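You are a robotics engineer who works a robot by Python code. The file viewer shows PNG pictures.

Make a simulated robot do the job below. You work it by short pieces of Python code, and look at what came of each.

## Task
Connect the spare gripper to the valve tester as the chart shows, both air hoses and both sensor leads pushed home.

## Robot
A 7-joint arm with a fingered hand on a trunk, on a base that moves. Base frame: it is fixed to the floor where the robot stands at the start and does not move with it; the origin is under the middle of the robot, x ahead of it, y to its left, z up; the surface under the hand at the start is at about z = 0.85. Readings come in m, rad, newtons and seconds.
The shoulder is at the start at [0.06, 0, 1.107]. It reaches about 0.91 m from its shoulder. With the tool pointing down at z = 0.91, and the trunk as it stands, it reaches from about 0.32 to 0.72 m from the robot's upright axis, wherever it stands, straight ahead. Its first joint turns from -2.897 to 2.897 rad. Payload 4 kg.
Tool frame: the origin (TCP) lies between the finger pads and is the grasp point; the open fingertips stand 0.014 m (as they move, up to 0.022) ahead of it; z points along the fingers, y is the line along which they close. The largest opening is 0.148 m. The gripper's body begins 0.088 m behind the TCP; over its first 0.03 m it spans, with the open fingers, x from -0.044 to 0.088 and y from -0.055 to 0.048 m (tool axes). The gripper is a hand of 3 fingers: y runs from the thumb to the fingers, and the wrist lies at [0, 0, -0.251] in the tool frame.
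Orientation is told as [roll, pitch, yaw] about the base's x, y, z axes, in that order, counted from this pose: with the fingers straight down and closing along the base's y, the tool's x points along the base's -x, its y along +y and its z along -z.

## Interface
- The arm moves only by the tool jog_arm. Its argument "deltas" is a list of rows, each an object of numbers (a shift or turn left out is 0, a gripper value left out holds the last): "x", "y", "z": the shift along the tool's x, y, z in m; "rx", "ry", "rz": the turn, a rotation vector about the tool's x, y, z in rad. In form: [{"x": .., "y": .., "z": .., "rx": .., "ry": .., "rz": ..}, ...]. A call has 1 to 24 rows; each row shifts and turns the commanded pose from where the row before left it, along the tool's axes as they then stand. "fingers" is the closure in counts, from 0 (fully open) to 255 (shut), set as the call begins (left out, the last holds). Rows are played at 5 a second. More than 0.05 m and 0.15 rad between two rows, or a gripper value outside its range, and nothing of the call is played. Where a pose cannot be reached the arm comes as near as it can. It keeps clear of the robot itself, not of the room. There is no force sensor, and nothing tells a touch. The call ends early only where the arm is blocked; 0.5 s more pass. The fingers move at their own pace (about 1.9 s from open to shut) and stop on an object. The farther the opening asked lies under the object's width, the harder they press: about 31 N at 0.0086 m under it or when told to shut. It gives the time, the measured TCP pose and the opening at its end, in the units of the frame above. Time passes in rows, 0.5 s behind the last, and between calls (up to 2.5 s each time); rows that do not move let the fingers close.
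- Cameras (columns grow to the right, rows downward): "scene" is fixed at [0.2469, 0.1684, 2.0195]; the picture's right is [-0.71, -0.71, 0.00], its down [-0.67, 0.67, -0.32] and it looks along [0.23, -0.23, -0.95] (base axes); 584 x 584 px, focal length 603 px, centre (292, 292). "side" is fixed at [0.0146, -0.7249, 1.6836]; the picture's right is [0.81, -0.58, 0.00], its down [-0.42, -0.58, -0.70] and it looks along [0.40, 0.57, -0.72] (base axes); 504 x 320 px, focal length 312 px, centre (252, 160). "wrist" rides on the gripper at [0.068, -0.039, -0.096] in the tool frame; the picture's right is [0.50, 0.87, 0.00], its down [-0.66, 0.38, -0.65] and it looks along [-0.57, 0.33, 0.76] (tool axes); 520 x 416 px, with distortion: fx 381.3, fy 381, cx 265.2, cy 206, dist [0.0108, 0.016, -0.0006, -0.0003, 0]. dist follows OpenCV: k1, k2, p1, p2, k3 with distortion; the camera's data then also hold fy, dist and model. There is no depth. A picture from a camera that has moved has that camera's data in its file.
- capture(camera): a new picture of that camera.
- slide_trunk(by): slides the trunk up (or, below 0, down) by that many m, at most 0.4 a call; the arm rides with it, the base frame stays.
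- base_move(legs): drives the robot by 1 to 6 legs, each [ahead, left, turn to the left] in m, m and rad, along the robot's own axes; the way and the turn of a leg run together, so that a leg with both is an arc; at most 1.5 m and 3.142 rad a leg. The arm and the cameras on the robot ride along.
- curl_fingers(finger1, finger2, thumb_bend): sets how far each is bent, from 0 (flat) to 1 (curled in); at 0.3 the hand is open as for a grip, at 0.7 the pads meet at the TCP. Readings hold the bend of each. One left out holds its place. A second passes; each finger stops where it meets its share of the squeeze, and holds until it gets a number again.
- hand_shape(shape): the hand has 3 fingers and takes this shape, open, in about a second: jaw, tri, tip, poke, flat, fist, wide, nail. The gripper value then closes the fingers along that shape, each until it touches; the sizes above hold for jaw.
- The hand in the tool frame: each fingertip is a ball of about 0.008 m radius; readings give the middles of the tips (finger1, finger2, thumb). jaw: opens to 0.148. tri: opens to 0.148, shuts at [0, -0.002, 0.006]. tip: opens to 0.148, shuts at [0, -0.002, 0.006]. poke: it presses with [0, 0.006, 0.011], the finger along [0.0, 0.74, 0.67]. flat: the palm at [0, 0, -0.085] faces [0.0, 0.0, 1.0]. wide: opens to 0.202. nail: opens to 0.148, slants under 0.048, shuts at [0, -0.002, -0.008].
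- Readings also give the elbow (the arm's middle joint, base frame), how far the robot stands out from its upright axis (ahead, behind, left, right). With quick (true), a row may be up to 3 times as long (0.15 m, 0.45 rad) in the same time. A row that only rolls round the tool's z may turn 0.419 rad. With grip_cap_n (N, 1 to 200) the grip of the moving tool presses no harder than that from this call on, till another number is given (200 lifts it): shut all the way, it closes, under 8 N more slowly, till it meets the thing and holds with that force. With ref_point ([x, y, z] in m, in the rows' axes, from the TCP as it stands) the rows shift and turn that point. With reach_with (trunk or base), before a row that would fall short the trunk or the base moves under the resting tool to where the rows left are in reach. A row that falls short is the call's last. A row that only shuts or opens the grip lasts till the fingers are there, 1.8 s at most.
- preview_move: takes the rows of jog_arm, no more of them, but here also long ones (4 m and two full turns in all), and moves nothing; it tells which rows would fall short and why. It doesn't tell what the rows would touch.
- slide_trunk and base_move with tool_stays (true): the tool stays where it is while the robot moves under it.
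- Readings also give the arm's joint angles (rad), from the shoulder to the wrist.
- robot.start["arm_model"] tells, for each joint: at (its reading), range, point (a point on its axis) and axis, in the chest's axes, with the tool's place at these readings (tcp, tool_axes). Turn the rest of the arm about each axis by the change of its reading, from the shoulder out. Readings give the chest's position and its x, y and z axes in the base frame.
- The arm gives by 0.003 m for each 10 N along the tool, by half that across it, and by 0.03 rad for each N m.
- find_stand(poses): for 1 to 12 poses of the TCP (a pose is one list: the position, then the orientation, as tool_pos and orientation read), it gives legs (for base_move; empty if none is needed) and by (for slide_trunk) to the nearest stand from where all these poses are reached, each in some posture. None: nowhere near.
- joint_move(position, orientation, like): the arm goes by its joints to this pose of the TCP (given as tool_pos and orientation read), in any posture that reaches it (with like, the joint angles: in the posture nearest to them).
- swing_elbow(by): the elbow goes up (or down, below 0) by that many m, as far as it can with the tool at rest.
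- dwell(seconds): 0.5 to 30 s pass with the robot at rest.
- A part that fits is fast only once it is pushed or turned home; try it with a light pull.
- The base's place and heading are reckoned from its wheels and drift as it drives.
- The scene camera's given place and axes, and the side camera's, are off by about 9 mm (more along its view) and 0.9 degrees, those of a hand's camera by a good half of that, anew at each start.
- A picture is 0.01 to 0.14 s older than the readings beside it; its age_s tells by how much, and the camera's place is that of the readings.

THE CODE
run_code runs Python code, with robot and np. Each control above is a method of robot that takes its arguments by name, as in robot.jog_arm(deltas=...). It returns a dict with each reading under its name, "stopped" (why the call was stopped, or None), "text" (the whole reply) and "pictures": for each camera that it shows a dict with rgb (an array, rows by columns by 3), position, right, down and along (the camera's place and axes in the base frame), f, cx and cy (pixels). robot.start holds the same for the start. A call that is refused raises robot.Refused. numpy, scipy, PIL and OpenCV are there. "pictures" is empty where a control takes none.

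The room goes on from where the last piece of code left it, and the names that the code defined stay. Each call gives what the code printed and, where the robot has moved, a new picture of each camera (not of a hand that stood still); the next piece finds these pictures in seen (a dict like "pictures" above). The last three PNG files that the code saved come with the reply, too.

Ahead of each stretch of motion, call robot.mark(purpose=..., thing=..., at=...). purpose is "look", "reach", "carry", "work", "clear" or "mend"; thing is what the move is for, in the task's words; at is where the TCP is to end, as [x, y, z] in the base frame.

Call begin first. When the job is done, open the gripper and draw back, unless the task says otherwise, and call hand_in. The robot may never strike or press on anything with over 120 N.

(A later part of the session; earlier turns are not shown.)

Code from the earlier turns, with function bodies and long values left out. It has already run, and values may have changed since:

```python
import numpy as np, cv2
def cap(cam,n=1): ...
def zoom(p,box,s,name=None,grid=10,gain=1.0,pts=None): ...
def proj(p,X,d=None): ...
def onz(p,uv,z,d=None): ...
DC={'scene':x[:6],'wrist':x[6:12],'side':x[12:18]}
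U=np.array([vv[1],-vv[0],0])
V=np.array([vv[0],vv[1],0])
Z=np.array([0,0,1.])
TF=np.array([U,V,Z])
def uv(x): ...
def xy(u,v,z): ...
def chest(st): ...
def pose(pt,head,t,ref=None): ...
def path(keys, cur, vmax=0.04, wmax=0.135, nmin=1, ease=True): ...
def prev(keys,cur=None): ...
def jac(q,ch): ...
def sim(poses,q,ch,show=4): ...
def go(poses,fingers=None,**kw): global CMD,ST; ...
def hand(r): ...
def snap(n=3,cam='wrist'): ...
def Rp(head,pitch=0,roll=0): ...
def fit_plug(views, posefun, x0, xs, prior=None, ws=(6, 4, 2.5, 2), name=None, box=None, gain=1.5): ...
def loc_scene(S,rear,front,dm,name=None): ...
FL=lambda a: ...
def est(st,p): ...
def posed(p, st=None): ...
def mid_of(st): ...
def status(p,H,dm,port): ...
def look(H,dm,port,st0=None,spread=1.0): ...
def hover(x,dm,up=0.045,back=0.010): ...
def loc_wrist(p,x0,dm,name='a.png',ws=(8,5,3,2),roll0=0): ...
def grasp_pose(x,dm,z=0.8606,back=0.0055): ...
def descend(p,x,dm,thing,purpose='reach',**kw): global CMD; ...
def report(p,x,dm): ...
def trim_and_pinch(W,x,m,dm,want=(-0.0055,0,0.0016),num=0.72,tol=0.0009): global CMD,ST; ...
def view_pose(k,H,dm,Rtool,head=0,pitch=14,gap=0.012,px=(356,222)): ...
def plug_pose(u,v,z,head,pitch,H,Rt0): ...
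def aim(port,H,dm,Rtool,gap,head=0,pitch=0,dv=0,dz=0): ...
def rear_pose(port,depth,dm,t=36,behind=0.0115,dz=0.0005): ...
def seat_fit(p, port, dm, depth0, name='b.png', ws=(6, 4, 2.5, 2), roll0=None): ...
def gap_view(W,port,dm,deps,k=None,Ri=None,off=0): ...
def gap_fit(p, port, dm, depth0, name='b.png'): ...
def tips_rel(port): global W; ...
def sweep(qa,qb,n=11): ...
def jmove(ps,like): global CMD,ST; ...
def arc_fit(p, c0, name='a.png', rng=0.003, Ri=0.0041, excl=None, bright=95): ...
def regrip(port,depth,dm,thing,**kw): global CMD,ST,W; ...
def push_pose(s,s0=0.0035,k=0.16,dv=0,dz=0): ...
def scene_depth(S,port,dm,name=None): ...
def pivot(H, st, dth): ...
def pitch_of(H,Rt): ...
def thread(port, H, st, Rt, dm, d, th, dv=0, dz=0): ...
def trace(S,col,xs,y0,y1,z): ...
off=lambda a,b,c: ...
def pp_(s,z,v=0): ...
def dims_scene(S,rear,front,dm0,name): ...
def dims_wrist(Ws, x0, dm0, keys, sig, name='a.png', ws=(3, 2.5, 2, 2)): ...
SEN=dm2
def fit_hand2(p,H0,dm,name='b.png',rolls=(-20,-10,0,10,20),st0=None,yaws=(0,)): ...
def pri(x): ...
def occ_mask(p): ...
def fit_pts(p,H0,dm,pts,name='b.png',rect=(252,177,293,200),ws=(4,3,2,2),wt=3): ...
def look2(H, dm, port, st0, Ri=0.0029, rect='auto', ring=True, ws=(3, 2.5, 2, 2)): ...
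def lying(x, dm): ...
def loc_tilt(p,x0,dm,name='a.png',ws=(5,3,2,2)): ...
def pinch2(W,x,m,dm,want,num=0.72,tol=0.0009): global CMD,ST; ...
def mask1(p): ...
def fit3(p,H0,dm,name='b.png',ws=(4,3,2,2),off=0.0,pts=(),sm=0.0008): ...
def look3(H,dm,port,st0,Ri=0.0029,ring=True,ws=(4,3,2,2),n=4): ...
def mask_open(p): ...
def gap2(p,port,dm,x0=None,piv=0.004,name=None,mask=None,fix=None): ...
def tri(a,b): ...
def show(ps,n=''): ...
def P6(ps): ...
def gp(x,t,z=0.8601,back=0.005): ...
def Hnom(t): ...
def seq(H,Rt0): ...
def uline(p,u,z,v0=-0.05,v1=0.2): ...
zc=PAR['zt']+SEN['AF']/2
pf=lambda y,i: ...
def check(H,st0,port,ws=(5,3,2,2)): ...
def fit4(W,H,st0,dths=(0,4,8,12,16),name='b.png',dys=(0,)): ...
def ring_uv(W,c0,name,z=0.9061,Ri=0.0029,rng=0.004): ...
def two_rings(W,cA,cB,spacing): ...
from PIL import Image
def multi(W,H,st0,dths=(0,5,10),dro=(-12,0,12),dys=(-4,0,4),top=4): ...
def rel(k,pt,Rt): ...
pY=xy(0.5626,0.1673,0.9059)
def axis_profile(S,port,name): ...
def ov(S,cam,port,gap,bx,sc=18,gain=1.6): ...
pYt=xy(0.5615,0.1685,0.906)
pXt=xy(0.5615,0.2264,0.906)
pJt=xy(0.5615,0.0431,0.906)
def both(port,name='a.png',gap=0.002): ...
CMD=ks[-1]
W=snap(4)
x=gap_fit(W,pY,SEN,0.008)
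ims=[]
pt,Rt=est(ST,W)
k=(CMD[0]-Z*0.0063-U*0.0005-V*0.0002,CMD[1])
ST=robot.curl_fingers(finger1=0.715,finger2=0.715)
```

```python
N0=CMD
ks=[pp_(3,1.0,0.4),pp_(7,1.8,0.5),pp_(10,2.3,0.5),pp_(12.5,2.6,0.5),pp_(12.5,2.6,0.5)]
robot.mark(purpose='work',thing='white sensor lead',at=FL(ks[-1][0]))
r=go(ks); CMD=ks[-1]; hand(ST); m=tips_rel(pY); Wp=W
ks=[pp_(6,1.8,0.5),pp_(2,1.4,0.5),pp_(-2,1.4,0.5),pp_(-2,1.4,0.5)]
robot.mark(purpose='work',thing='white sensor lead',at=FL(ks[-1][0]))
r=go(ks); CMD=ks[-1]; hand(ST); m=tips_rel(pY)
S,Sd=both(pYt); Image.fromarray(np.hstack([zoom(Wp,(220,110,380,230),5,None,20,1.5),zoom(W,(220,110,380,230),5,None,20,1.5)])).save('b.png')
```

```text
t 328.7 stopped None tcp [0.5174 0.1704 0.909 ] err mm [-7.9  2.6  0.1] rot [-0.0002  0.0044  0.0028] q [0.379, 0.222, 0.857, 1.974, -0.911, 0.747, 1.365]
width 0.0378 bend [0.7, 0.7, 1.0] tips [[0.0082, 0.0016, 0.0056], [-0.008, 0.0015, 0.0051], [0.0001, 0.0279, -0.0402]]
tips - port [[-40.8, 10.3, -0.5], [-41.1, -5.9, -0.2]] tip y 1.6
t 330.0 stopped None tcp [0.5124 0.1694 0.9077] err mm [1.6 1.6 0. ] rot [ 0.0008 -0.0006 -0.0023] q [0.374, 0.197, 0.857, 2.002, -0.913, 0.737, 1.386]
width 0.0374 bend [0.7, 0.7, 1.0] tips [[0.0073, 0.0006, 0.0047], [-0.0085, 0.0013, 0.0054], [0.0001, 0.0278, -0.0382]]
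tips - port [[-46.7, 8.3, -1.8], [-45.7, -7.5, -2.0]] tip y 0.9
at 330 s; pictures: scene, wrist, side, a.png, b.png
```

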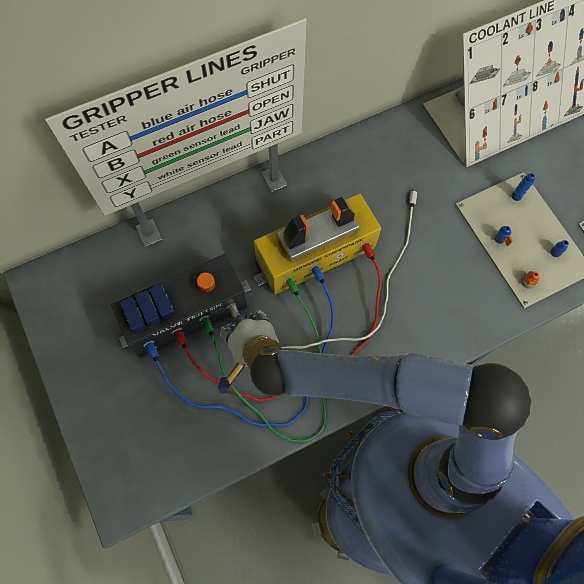

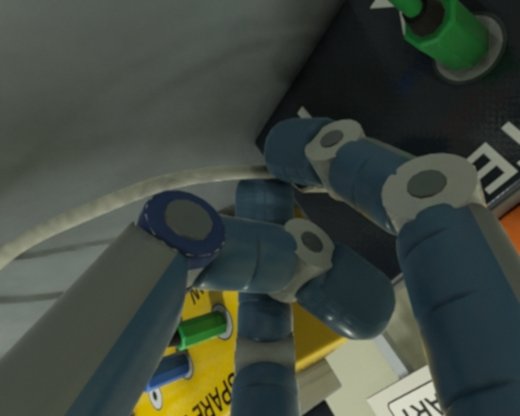

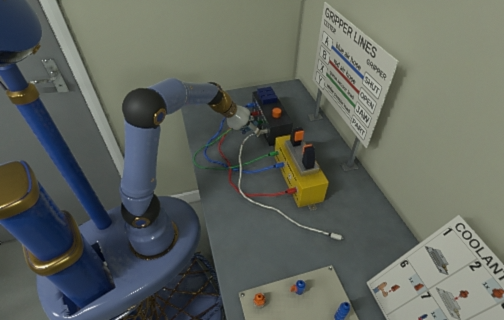

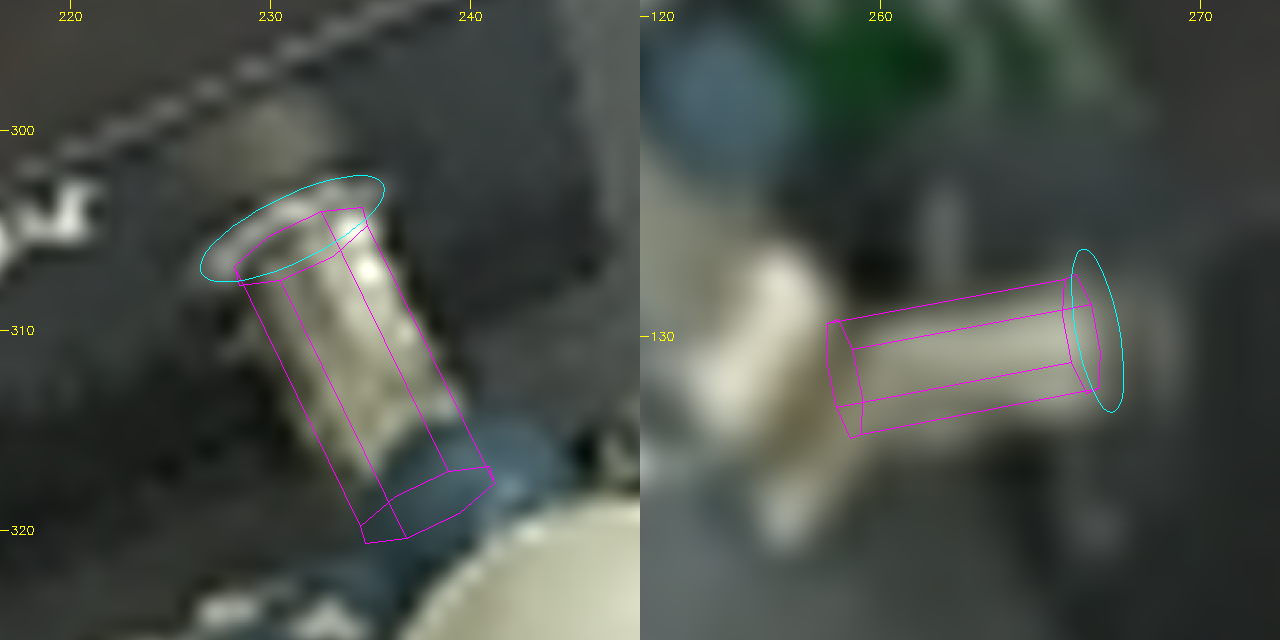

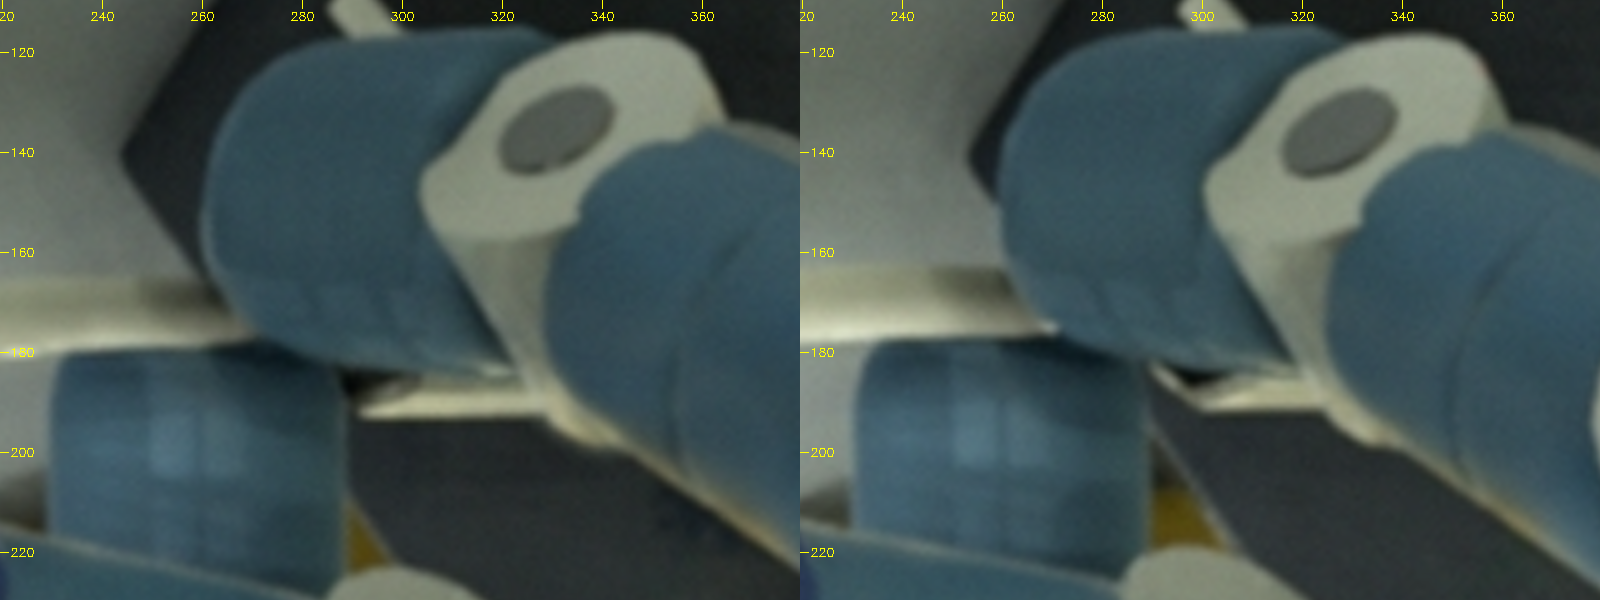

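```python
ks=[pp_(3,2.2,-0.3),pp_(8,2.9,-1.0),pp_(12.5,3.4,-1.4),pp_(12.5,3.4,-1.4)]
robot.mark(purpose='work',thing='white sensor lead',at=FL(ks[-1][0]))
r=go(ks); CMD=ks[-1]; hand(ST); m=tips_rel(pY)
ks=[pp_(8,2.8,-1.0),pp_(4.5,2.2,-0.5)]
robot.mark(purpose='clear',thing='white sensor lead',at=FL(ks[-1][0]))
r=go(ks); CMD=ks[-1]
ST=robot.curl_fingers(finger1=0.605,finger2=0.605); hand(ST)
W=snap(4); x=gap_fit(W,pY,SEN,0.008); x2_,b=gap2(W,pY,SEN,x0=x,name='c.png'); S,Sd=both(pYt)
```

```text
t 331.4 stopped None tcp [0.5189 0.1658 0.9104] err mm [-6.4 -0.1  0.7] rot [0.0008 0.0054 0.0008] q [0.422, 0.22, 0.897, 1.974, -0.909, 0.752, 1.354]
width 0.0391 bend [0.71, 0.71, 1.0] tips [[0.0087, -0.0007, 0.0049], [-0.009, 0.0003, 0.0056], [0.0002, 0.0278, -0.0401]]
tips - port [[-41.8, 7.7, 0.9], [-40.6, -10.0, 0.8]] tip y -0.2
t 332.2 stopped None tcp [0.5135 0.1665 0.9094] err mm [-3.7 -0.3  0.9] rot [0.0008 0.0004 0.0008] q [0.415, 0.204, 0.897, 1.995, -0.913, 0.744, 1.374]
width 0.0364 bend [0.6, 0.6, 1.0] tips [[0.0225, 0.0131, 0.0045], [-0.0236, 0.013, 0.0061], [-0.0003, 0.0283, -0.0371]]
depth mm 5.5 of 10.2 dv,dz [-0.1  1.1] head,pitch,roll [  1.5  -0.6 -13.3] rms 0.69 107 score 2.85
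GAP mm 2.7 +- 0.6 dv,dz [-0.8  0.1] head,pitch [ 2.4 -0.3] ring pts 18 rms 0.70
GAP mm 2.4 +- 0.4 dv,dz [-0.7  0.2] head,pitch,roll [  2.6  -0.1 -13.8] ring pts 38 rms 0.695 129
at 333 s; pictures: scene, wrist, side, b.png, c.png, a.png
```

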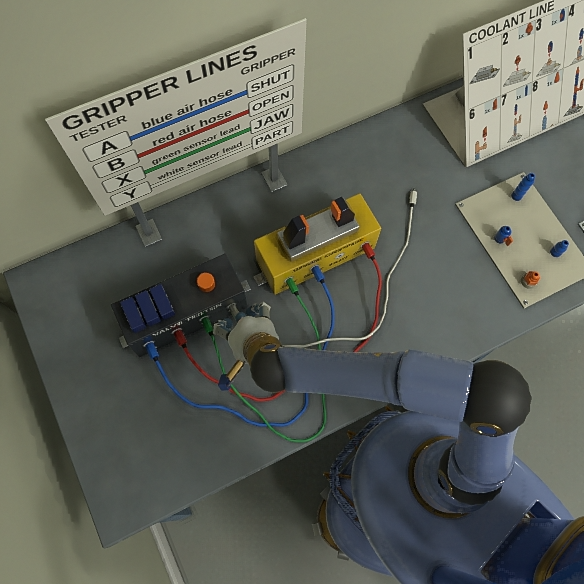

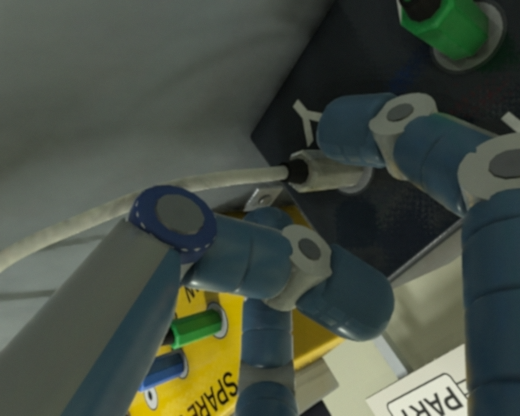

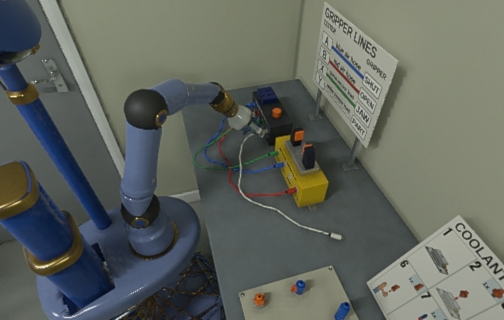

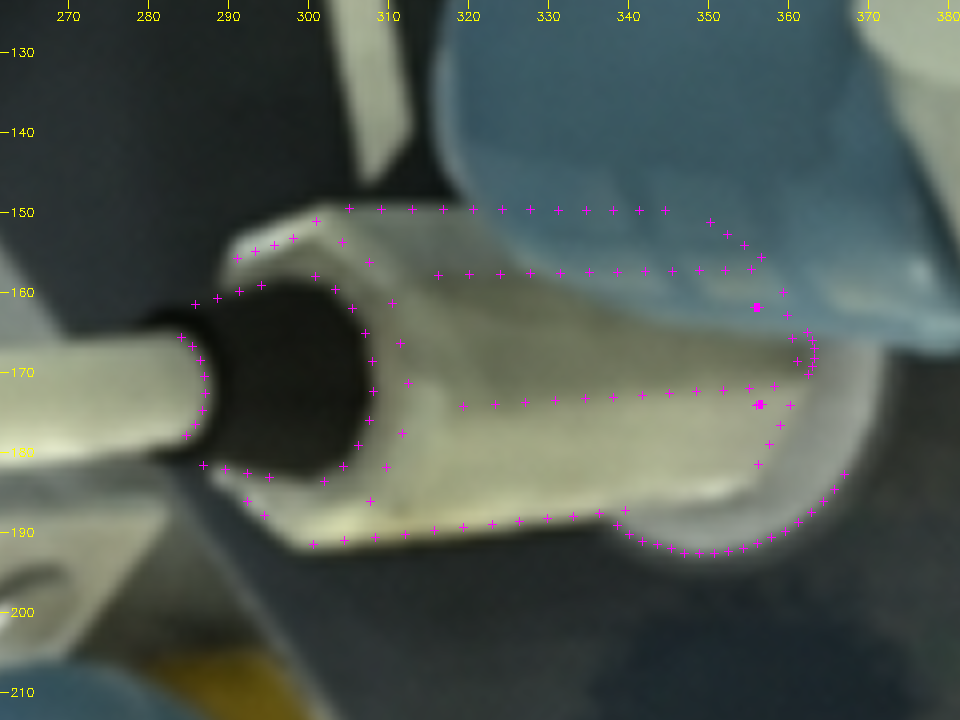

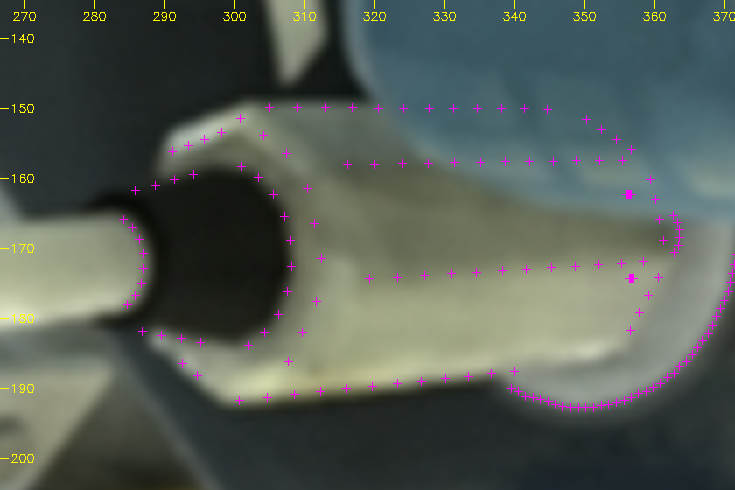

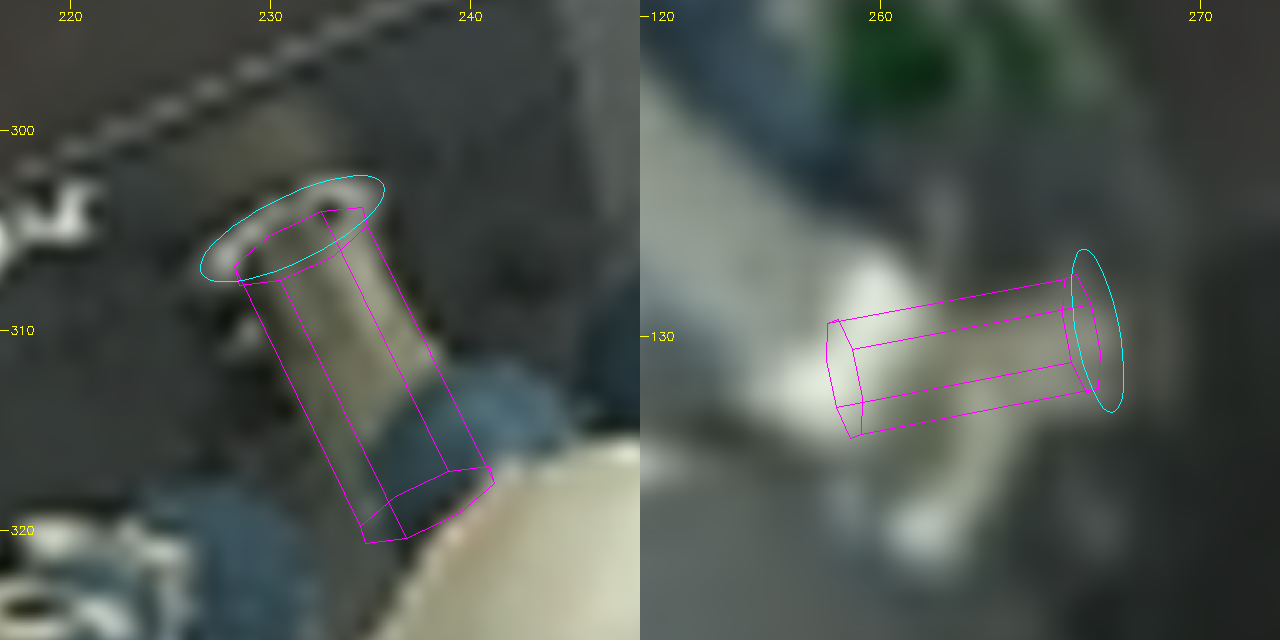

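```python
S=cap('scene',6); zoom(S,(385,165,445,225),15,'a.png',10,1.3); print(ST['text'])
```

```text
t: 333.1
tool_pos: [0.5407, -0.0105, 0.9089]
orientation: [0.62, 0.006, -1.901]
gripper_width: 0.0364
shape: fingers
bend: [0.6, 0.6, 1.0]
fingertips: [[0.0225, 0.0131, 0.0045], [-0.0236, 0.013, 0.0061], [-0.0003, 0.0283, -0.0371]]
joint angles: [0.415, 0.208, 0.894, 1.993, -0.916, 0.744, 1.375]
elbow: [0.15, -0.115, 1.2492]
trunk travel left (down, up): [-0.36, 0.23]
robot x, y, heading: [-0.0053, -0.106, -0.001]
stands out: [0.584, 0.291, 0.311, 0.292]
chest position: [-0.006, -0.1046, 0.9256]
chest axes: [[1.0, -0.0005, 0.0], [0.0005, 1.0, -0.0001], [0.0, 0.0001, 1.0]]
at 333 s; pictures: a.png
```

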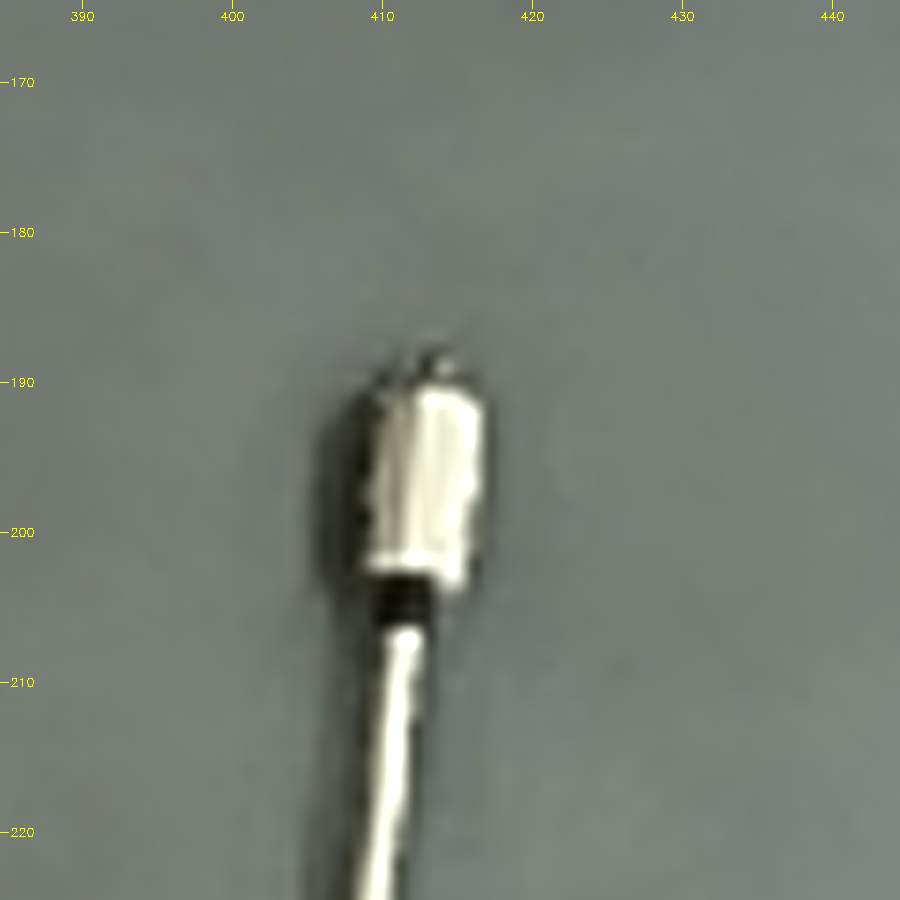

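```python
xs2=loc_scene(S,(412,202.8),(413.3,190.3),SEN,name='a.png')
x2=np.array([xs2[0]+0.0015,xs2[1]-0.0015,xs2[2]]); ch=chest(ST)
pP=xy(0.5627,-0.074,0.906)
G=gp(x2,24,z=0.8610,back=0.005); Gh=gp(x2,24,z=0.8610+0.022,back=0.005)
pt,Rt=est(ST,W)
up=(CMD[0]+Z*0.035-U*0.008,CMD[1])
m1=pose(xy(0.50,0.07,0.975),-6,33); m2=pose(xy(0.52,-0.14,0.985),-22,28); m3=pose(xy(x2[0]-0.02,x2[1]+0.03,0.94),x2[2]+2,24)
ks=path([up,m1,m2,m3,Gh],CMD,vmax=0.04,wmax=0.13); print(len(ks))
for k in ks: show(k)
q=sim(ks,ST['joint angles'],ch,show=3); print(prev(ks)[:300])
print('--- carry')
Hn=(G[1].T@(xy(x2[0],x2[1],zc)-G[0]),G[1].T@Rp(x2[2]))
kk=[plug_pose(x2[0]-0.012,x2[1]+0.008,0.895,x2[2]+3,0,Hn,G[1]),plug_pose(0.555,-0.235,0.935,-22,0,Hn,G[1]),plug_pose(0.525,-0.16,0.945,-10,0,Hn,G[1]),plug_pose(0.52,-0.09,0.936,-2,0,Hn,G[1]),plug_pose(0.524,-0.074,0.912,0,1,Hn,G[1]),aim(pP,Hn,SEN,G[1],0.003,0,1)]
kc=path(kk,G,vmax=0.04); print(len(kc))
for k in kc: show(k)
q=sim([G]+kc+[rear_pose(pP,0.003,SEN)],q,ch,show=2)
```

```text
picked [ 0.6299 -0.2953] -35.6 fit [  0.6263  -0.2933 -38.1768] sd [0.0003 0.0003 0.9407] 0.4127916685333406 99
15
 tcp [0.513 0.168 0.932] cam [0.425 0.235 0.988] wrist [0.367 0.167 1.136] flange [0.434 0.167 1.043]
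 tcp [0.502 0.154 0.956] cam [0.417 0.224 1.013] wrist [0.359 0.157 1.162] flange [0.424 0.156 1.067]
 tcp [0.492 0.109 0.969] cam [0.412 0.183 1.027] wrist [0.353 0.118 1.178] flange [0.417 0.114 1.082]
 tcp [0.489 0.064 0.976] cam [0.412 0.141 1.035] wrist [0.354 0.079 1.187] flange [0.415 0.072 1.09 ]
 tcp [0.488 0.022 0.979] cam [0.418 0.103 1.04 ] wrist [0.358 0.044 1.193] flange [0.418 0.034 1.095]
 tcp [ 0.49  -0.021  0.982] cam [0.425 0.064 1.045] wrist [0.365 0.008 1.198] flange [ 0.422 -0.005  1.099]
 tcp [ 0.494 -0.064  0.984] cam [0.435 0.024 1.048] wrist [ 0.374 -0.029  1.202] flange [ 0.429 -0.045  1.102]
 tcp [ 0.501 -0.105  0.986] cam [ 0.448 -0.015  1.051] wrist [ 0.387 -0.065  1.206] flange [ 0.439 -0.084  1.105]
 tcp [ 0.513 -0.144  0.986] cam [ 0.466 -0.051  1.052] wrist [ 0.405 -0.099  1.208] flange [ 0.454 -0.119  1.106]
 tcp [ 0.535 -0.181  0.98 ] cam [ 0.496 -0.085  1.048] wrist [ 0.434 -0.131  1.204] flange [ 0.48  -0.154  1.102]
 tcp [ 0.563 -0.216  0.968] cam [ 0.532 -0.118  1.038] wrist [ 0.469 -0.161  1.194] flange [ 0.512 -0.186  1.091]
 tcp [ 0.589 -0.245  0.952] cam [ 0.565 -0.147  1.023] wrist [ 0.503 -0.187  1.18 ] flange [ 0.542 -0.213  1.076]
 tcp [ 0.605 -0.267  0.93 ] cam [ 0.586 -0.168  1.002] wrist [ 0.523 -0.206  1.159] flange [ 0.56  -0.234  1.054]
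 tcp [ 0.613 -0.28   0.9  ] cam [ 0.595 -0.181  0.972] wrist [ 0.532 -0.218  1.129] flange [ 0.569 -0.246  1.024]
 tcp [ 0.615 -0.285  0.885] cam [ 0.599 -0.185  0.956] wrist [ 0.535 -0.222  1.114] flange [ 0.572 -0.251  1.009]
0 [ 0.44  0.17  0.92  1.95 -0.83  0.78  1.29] d 0.431 elbow [ 0.17 -0.06  1.25] err 0.0000
3 [ 0.68 -0.17  0.8   2.04 -0.26  0.75  0.73] d 0.407 elbow [ 0.06 -0.05  1.26] err 0.0000
6 [ 0.74 -0.22  0.51  2.06 -0.12  0.79  0.45] d 0.403 elbow [ 0.05 -0.05  1.26] err 0.0000
9 [ 0.86 -0.01  0.38  1.88 -0.18  0.84  0.41] d 0.449 elbow [ 0.12 -0.08  1.26] err 0.0000
12 [ 0.86  0.33  0.33  1.6  -0.35  0.86  0.58] d 0.512 elbow [ 0.21 -0.14  1.23] err 0.0000
14 [ 0.85  0.41  0.29  1.62 -0.4   0.77  0.63] d 0.507 elbow [ 0.23 -0.16  1.22] err 0.0000
every row is in reach
fingertips at the last pose, as now bent (base frame): [[0.515, -0.468, 0.886], [0.477, -0.493, 0.885], [0.493, -0.477, 0.932]]
--- carry
9
 tcp [ 0.61  -0.282  0.884] cam [ 0.59  -0.183  0.956] wrist [ 0.528 -0.221  1.114] flange [ 0.565 -0.249  1.009]
 tcp [ 0.589 -0.269  0.913] cam [ 0.561 -0.172  0.985] wrist [ 0.502 -0.216  1.143] flange [ 0.542 -0.24   1.038]
 tcp [ 0.554 -0.246  0.933] cam [ 0.516 -0.153  1.005] wrist [ 0.462 -0.202  1.162] flange [ 0.505 -0.222  1.057]
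 tcp [ 0.533 -0.214  0.943] cam [ 0.485 -0.126  1.015] wrist [ 0.436 -0.181  1.172] flange [ 0.481 -0.196  1.067]
 tcp [ 0.516 -0.175  0.949] cam [ 0.458 -0.092  1.021] wrist [ 0.416 -0.153  1.178] flange [ 0.462 -0.163  1.073]
 tcp [ 0.504 -0.134  0.948] cam [ 0.439 -0.057  1.02 ] wrist [ 0.403 -0.121  1.178] flange [ 0.449 -0.127  1.073]
 tcp [ 0.504 -0.093  0.942] cam [ 0.432 -0.021  1.013] wrist [ 0.402 -0.088  1.171] flange [ 0.448 -0.09   1.066]
 tcp [ 0.507 -0.074  0.918] cam [ 0.431 -0.006  0.988] wrist [ 0.401 -0.074  1.145] flange [ 0.45  -0.074  1.041]
 tcp [ 0.518 -0.074  0.91 ] cam [ 0.443 -0.006  0.98 ] wrist [ 0.412 -0.074  1.137] flange [ 0.461 -0.074  1.033]
0 [ 0.84  0.44  0.28  1.66 -0.42  0.71  0.65] d 0.500 elbow [ 0.24 -0.16  1.22] err 0.0000
2 [ 0.94  0.29  0.37  1.71 -0.31  0.77  0.45] d 0.489 elbow [ 0.2  -0.15  1.24] err 0.0001
4 [ 1.05  0.05  0.47  1.91 -0.08  0.77  0.12] d 0.440 elbow [ 0.13 -0.1   1.26] err 0.0001
6 [ 1.01 -0.1   0.52  2.04  0.09  0.77 -0.07] d 0.408 elbow [ 0.09 -0.07  1.26] err 0.0000
8 [ 0.95 -0.08  0.61  2.13  0.08  0.65 -0.05] d 0.385 elbow [ 0.1  -0.07  1.26] err 0.0000
10 [ 0.91 -0.18  0.55  2.32  0.28  0.36 -0.23] d 0.331 elbow [ 0.07 -0.05  1.26] err 0.0000
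at 333 s; pictures: scene, wrist, side, a.png
```

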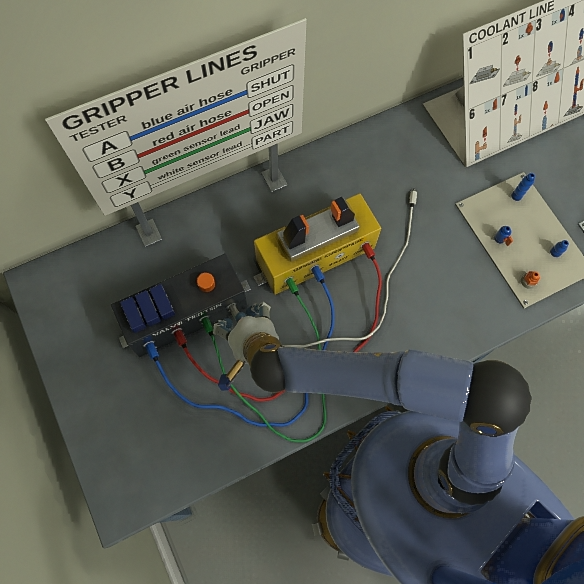

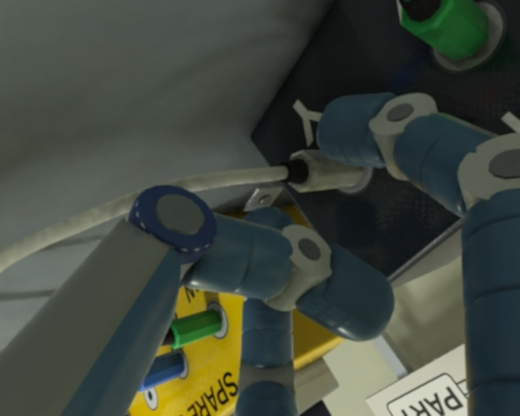

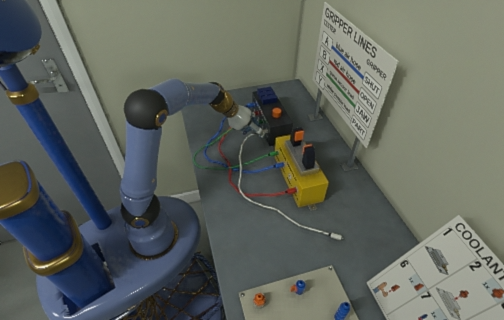

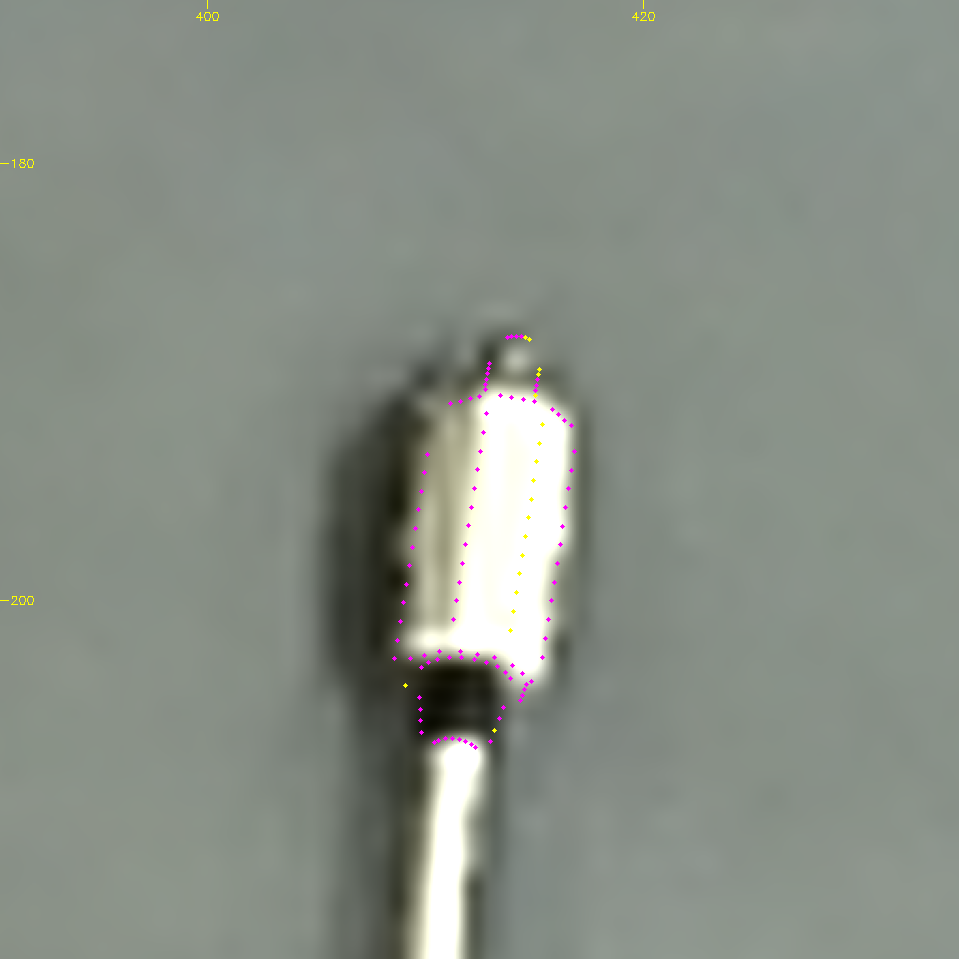

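```python
ax=np.array([[0.50,0.87,0],[-0.66,0.38,-0.65],[-0.57,0.33,0.76]]); s_=0.0175
CUBE=np.array([np.array([0.068,-0.039,-0.096])+a*s_/2*ax[0]+b*s_/2*ax[1]+c*ax[2] for a in(-1,1) for b in(-1,1) for c in(0.002,-s_)])
print(CUBE.min(0),CUBE.max(0))
for t in (24,20,18,15,12):
    for dh in (0,4):
        for back in (0.005,0.003):
            G=gp(x2+[0,0,dh],t,z=0.8610,back=back); w=uv(G[0]+CUBE@G[1].T); i=w[:,1].argmax(); print(t,dh,back,np.round(w[i],4),'clear mm %.1f'%((-0.1645-w[i,1])*1e3))
for px in ((361.5,194.5),(380.5,229)): print(uv(onz(S,px,0.948,DC['scene'])))
zoom(S,(330,180,430,280),9,'a.png',10,1.2)
for t in (36,30,26):
    q=sim([rear_pose(pP,0.003,SEN,t=t)],[0.95,-0.08,0.61,2.13,0.08,0.65,-0.05],ch); print(np.linalg.svd(jac(q,ch)[2])[1])
print(np.linalg.svd(jac(np.array(ST['joint angles']),ch)[2])[1])
```

```text
[ 0.0567 -0.0557 -0.115 ] [ 0.0881 -0.0274 -0.0888]
Traceback (most recent call last):
  File "code256", line 7, in <module>
    G=gp(x2+[0,0,dh],t,z=0.8610,back=back); w=uv(G[0]+CUBE@G[1].T); i=w[:,1].argmax(); print(t,dh,back,np.round(w[i],4),'clear mm %.1f'%((-0.1645-w[i,1])*1e3))
                                              ~~^^^^^^^^^^^^^^^^^^
  File "code7", line 7, in uv
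    def uv(x): return TF@x
                      ~~^~
ValueError: matmul: Input operand 1 has a mismatch in its core dimension 0, with gufunc signature (n?,k),(k,m?)->(n?,m?) (size 8 is different from 3)
at 333 s; pictures: none, as the robot has not moved
```

```python
for t in (24,20,18,15,12):
    for dh in (0,4):
        for back in (0.005,0.003):
            G=gp(x2+[0,0,dh],t,z=0.8610,back=back); w=(G[0]+CUBE@G[1].T)@TF.T; i=w[:,1].argmax(); print(t,dh,back,np.round(w[i],4),'clear mm %.1f'%((-0.1645-w[i,1])*1e3))
for px in ((361.5,194.5),(380.5,229)): print(uv(onz(S,px,0.948,DC['scene'])))
zoom(S,(330,180,430,280),9,'a.png',10,1.2)
for t in (36,30,26):
    q=sim([rear_pose(pP,0.003,SEN,t=t)],[0.95,-0.08,0.61,2.13,0.08,0.65,-0.05],ch); print(np.linalg.svd(jac(q,ch)[2])[1])
print(np.linalg.svd(jac(np.array(ST['joint angles']),ch)[2])[1])
```

```text
24 0 0.005 [ 0.5911 -0.1649  0.9346] clear mm 0.4
24 0 0.003 [ 0.5927 -0.1661  0.9346] clear mm 1.6
24 4 0.005 [ 0.5821 -0.1678  0.9346] clear mm 3.3
24 4 0.003 [ 0.5838 -0.1689  0.9346] clear mm 4.4
20 0 0.005 [ 0.5953 -0.1682  0.9417] clear mm 3.7
20 0 0.003 [ 0.5969 -0.1695  0.9417] clear mm 5.0
20 4 0.005 [ 0.5866 -0.1708  0.9417] clear mm 6.3
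20 4 0.003 [ 0.5882 -0.1719  0.9417] clear mm 7.4
18 0 0.005 [ 0.5976 -0.17    0.9451] clear mm 5.5
18 0 0.003 [ 0.5992 -0.1712  0.9451] clear mm 6.7
18 4 0.005 [ 0.589  -0.1724  0.9451] clear mm 7.9
18 4 0.003 [ 0.5906 -0.1735  0.9451] clear mm 9.0
15 0 0.005 [ 0.6012 -0.1728  0.95  ] clear mm 8.3
15 0 0.003 [ 0.6027 -0.174   0.95  ] clear mm 9.5
15 4 0.005 [ 0.5927 -0.175   0.95  ] clear mm 10.5
15 4 0.003 [ 0.5944 -0.1761  0.95  ] clear mm 11.6
12 0 0.005 [ 0.6049 -0.1758  0.9547] clear mm 11.3
12 0 0.003 [ 0.6065 -0.177   0.9547] clear mm 12.5
12 4 0.005 [ 0.5967 -0.1776  0.9547] clear mm 13.1
12 4 0.003 [ 0.5983 -0.1788  0.9547] clear mm 14.3
[ 0.645  -0.1635  0.948 ]
[ 0.5606 -0.1603  0.948 ]
0 [ 0.9  -0.18  0.54  2.32  0.27  0.36 -0.23] d 0.331 elbow [ 0.07 -0.05  1.26] err 0.0000
[1.9131 1.7989 0.9213 0.249  0.2079 0.0824]
0 [ 0.94 -0.13  0.59  2.22  0.15  0.5  -0.12] d 0.358 elbow [ 0.09 -0.06  1.26] err 0.0000
[1.9069 1.7769 0.9623 0.2689 0.2167 0.096 ]
0 [ 0.95 -0.09  0.61  2.16  0.09  0.6  -0.06] d 0.376 elbow [ 0.1  -0.06  1.26] err 0.0000
[1.8995 1.7652 0.9902 0.2857 0.2173 0.1056]
[1.9184 1.5536 1.3237 0.3416 0.175  0.114 ]
at 333 s; pictures: a.png
```

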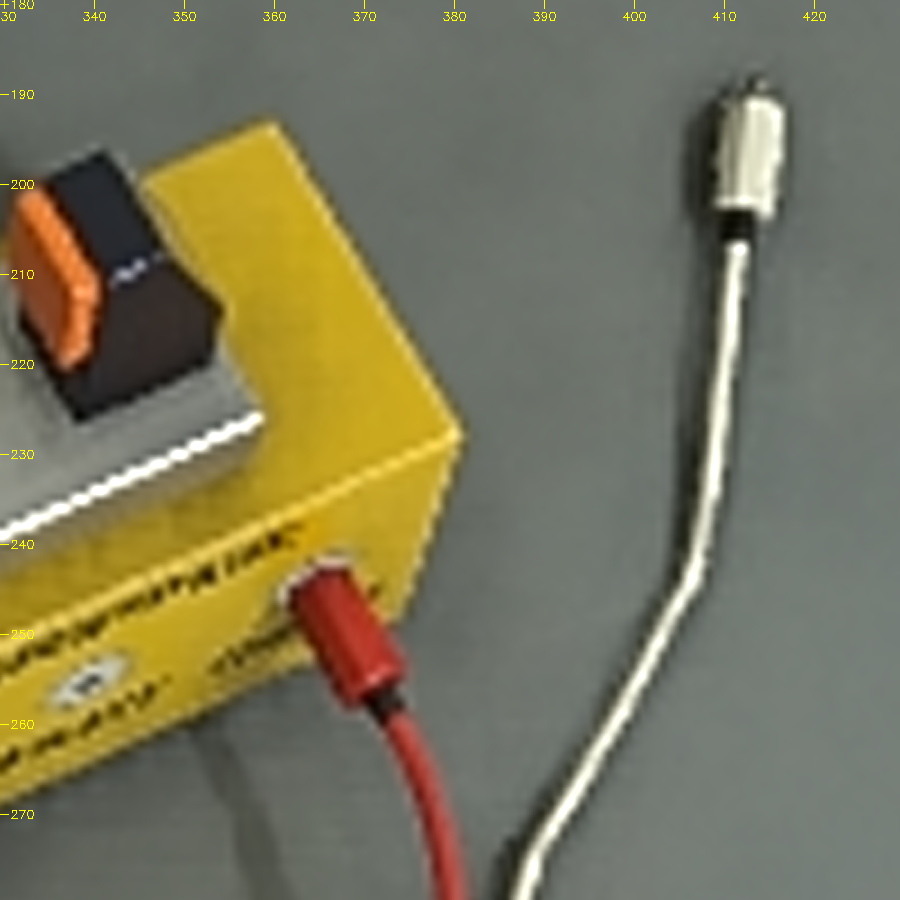

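```python
Gh=gp(x2+[0,0,3],18,z=0.8610+0.020,back=0.005)
up=(CMD[0]+Z*0.035-U*0.008,CMD[1])
m1=pose(xy(0.495,0.07,0.972),-6,31); m2=pose(xy(0.51,-0.16,0.978),-22,23); m3=pose(xy(x2[0]-0.02,x2[1]+0.014,0.935),x2[2]+4,18.5)
ks=path([up,m1,m2,m3,Gh],CMD,vmax=0.04,wmax=0.13); print(len(ks))
for k in ks[7:]: show(k)
print(prev(ks)[:60])
robot.mark(purpose='reach',thing='white sensor lead',at=FL(Gh[0]))
r=go(ks); W=snap(4)
x2w=loc_tilt(W,[x2[0],x2[1],x2[2],0,0],SEN,name='a.png',ws=(8,5,3,2,2))
```

```text
16
 tcp [ 0.486 -0.093  0.979] cam [ 0.433 -0.005  1.05 ] wrist [ 0.383 -0.061  1.206] flange [ 0.43  -0.076  1.102]
 tcp [ 0.493 -0.132  0.98 ] cam [ 0.446 -0.042  1.052] wrist [ 0.397 -0.097  1.209] flange [ 0.441 -0.113  1.104]
 tcp [ 0.505 -0.168  0.979] cam [ 0.464 -0.077  1.053] wrist [ 0.416 -0.13   1.211] flange [ 0.457 -0.148  1.105]
 tcp [ 0.528 -0.204  0.974] cam [ 0.494 -0.112  1.049] wrist [ 0.446 -0.164  1.208] flange [ 0.484 -0.183  1.101]
 tcp [ 0.558 -0.238  0.964] cam [ 0.53  -0.144  1.04 ] wrist [ 0.482 -0.196  1.199] flange [ 0.517 -0.215  1.091]
 tcp [ 0.586 -0.264  0.949] cam [ 0.564 -0.17   1.027] wrist [ 0.516 -0.22   1.186] flange [ 0.548 -0.24   1.078]
 tcp [ 0.603 -0.278  0.929] cam [ 0.586 -0.184  1.008] wrist [ 0.538 -0.234  1.168] flange [ 0.568 -0.254  1.059]
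 tcp [ 0.612 -0.284  0.9  ] cam [ 0.596 -0.19   0.979] wrist [ 0.548 -0.24   1.138] flange [ 0.577 -0.26   1.029]
 tcp [ 0.615 -0.286  0.884] cam [ 0.599 -0.192  0.963] wrist [ 0.551 -0.241  1.122] flange [ 0.581 -0.261  1.013]
every row is in reach
fingertips at the last pose, as now be
t 336.8 stopped None tcp [ 0.6122 -0.2868  0.8859] err mm [-2.7 -1.2  2.1] rot [ 0.0011 -0.0018 -0.0033] q [0.787, 0.447, 0.175, 1.518, -0.215, 0.892, 0.415]
plug [  0.6268  -0.296  -36.2969  -1.822    0.572 ] sd [0.0001 0.0001 0.33   0.6761 0.4124] rms 0.86 110 z 0.8583
at 337 s; pictures: scene, wrist, side, a.png
```

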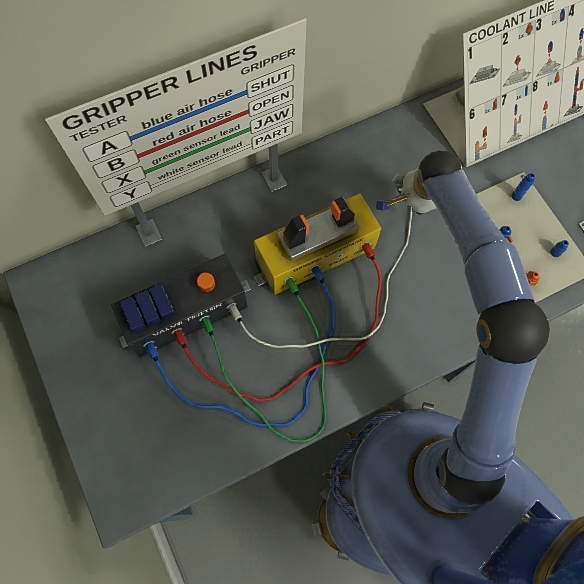

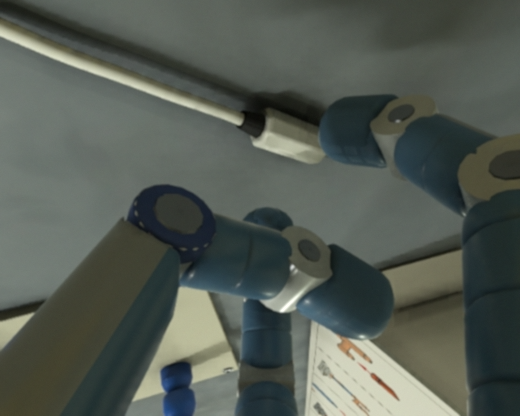

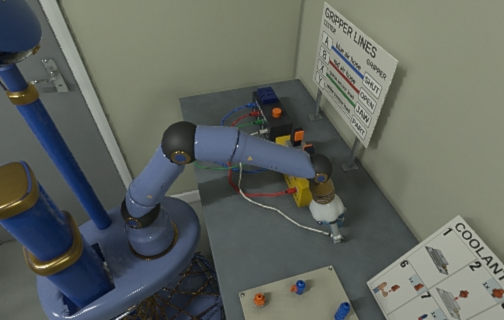

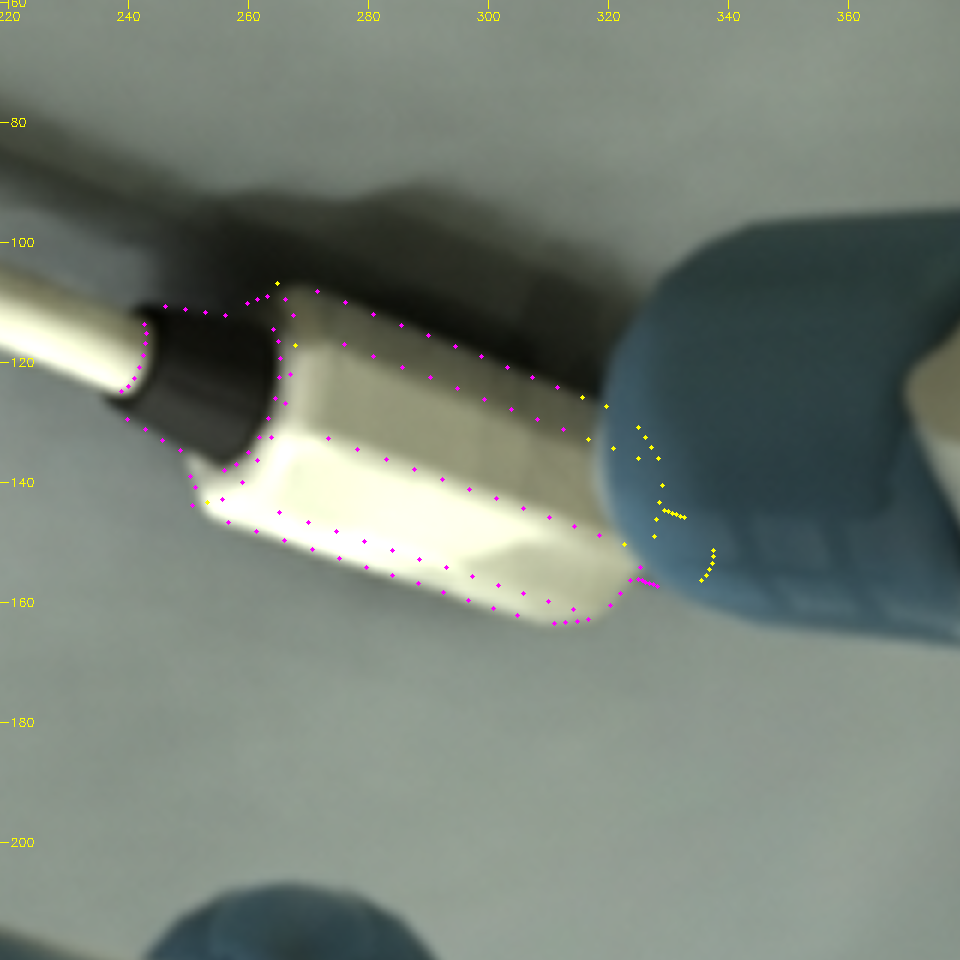

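```python
S=cap('scene',10); Sd=cap('side',6)
def seat_scene(S,port,dm,depth0=0.008):
    def pf(x,i):
        R=Rp(x[1],2.0,0); return port+0.004*U+R[:,0]*(x[0]-0.004-dm['pl']-dm['L']/2),R,dm
    x,sd,rms,n=fit_plug([(S,S,DC['scene'],None)],pf,[dm['pl']-0.002,0],[1e-3,1],ws=(2,1.5,1.5)); print('gap %.1f +- %.1f head %.1f'%((dm['pl']-x[0])*1e3,sd[0]*1e3,x[1])); return x
ims=[]
for port in (pXt,pYt,pJt):
    seat_scene(S,port,SEN); w=proj(S,port-U*0.018,DC['scene']); h=16; ims.append(ov(S,'scene',port,0.002,(int(w[0])-h,int(w[1])-h,int(w[0])+h,int(w[1])+h),18,1.2))
Image.fromarray(np.hstack(ims)).save('a.png')
pt,Rt=est(ST,W); print(uv(pt),uv(CMD[0])); report(W,x2w,SEN)
```

```text
gap 2.0 +- 0.2 head -2.7
gap 2.0 +- 0.3 head 1.5
gap 1.7 +- 0.2 head 0.3
[ 0.6122 -0.2862  0.886 ] [ 0.6149 -0.2856  0.8838]
finger1, finger2 in plug frame mm [[-3.6, 22.4, 25.9], [-2.9, -24.1, 26.0]] pinch [-6.6 -0.6 25.1] z 0.8832
at 337 s; pictures: a.png
```

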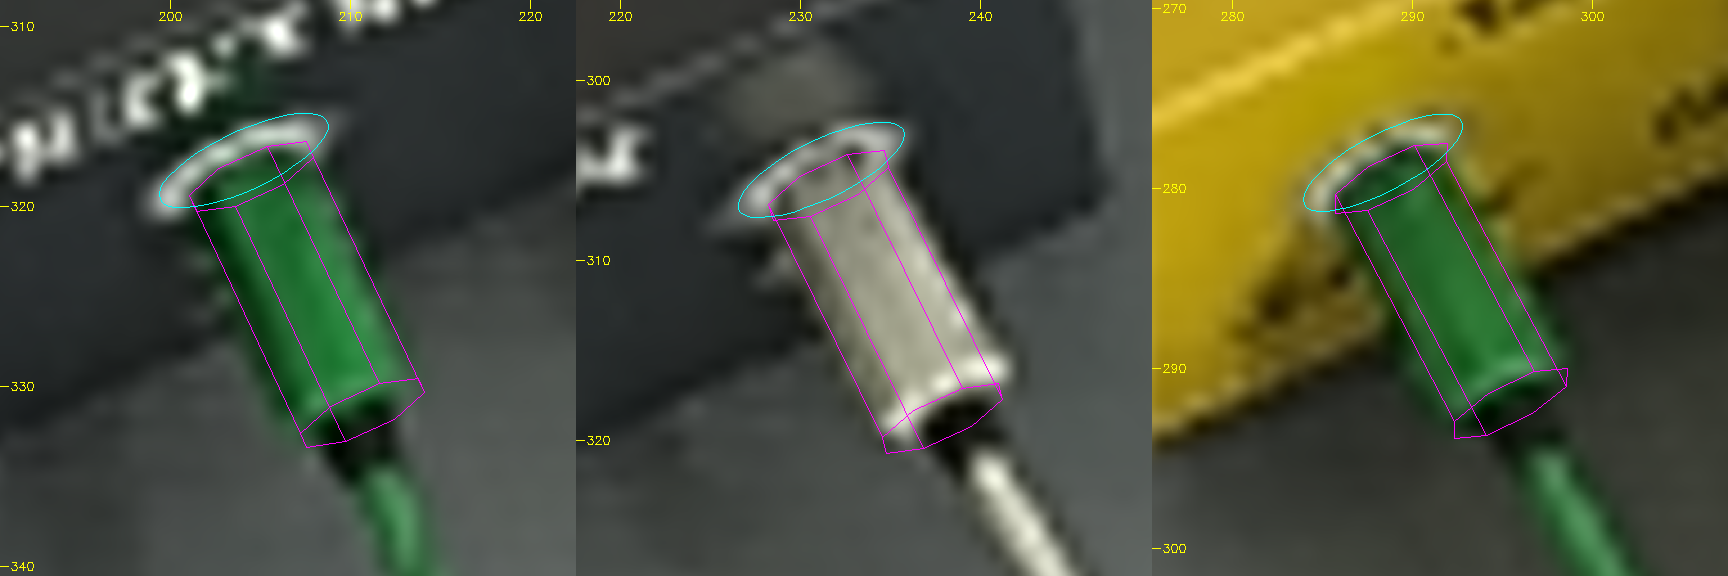

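```python
CMD=(pt,Rt)
G=gp([x2w[0],x2w[1],x2w[2]+1.0],18,z=0.8608,back=0.0045)
w=(G[0]+CUBE@G[1].T)@TF.T; print('camera clearance',(-0.164-w[:,1].max())*1e3)
robot.mark(purpose='reach',thing='white sensor lead',at=FL(G[0]))
r=go(path([G],CMD,vmax=0.007,nmin=4)); W=snap(4)
x2g=loc_tilt(W,x2w,SEN,name='a.png'); m=report(W,x2g,SEN)
```

```text
camera clearance 9.190689569257366
t 338.0 stopped None tcp [ 0.6165 -0.2869  0.8633] err mm [ 2.3  0.2 -0.3] rot [ 0.0011 -0.0018 -0.0002] q [0.78, 0.476, 0.164, 1.545, -0.223, 0.834, 0.426]
plug [  0.6273  -0.2953 -37.305    1.1041  -0.8489] sd [0.0001 0.0001 0.1994 0.5983 0.2631] rms 0.76 113 z 0.8583
finger1, finger2 in plug frame mm [[-0.0, 22.8, 2.9], [1.5, -23.6, 3.0]] pinch [-2.6 -0.2  2. ] z 0.8602
at 338 s; pictures: scene, wrist, side, a.png
```

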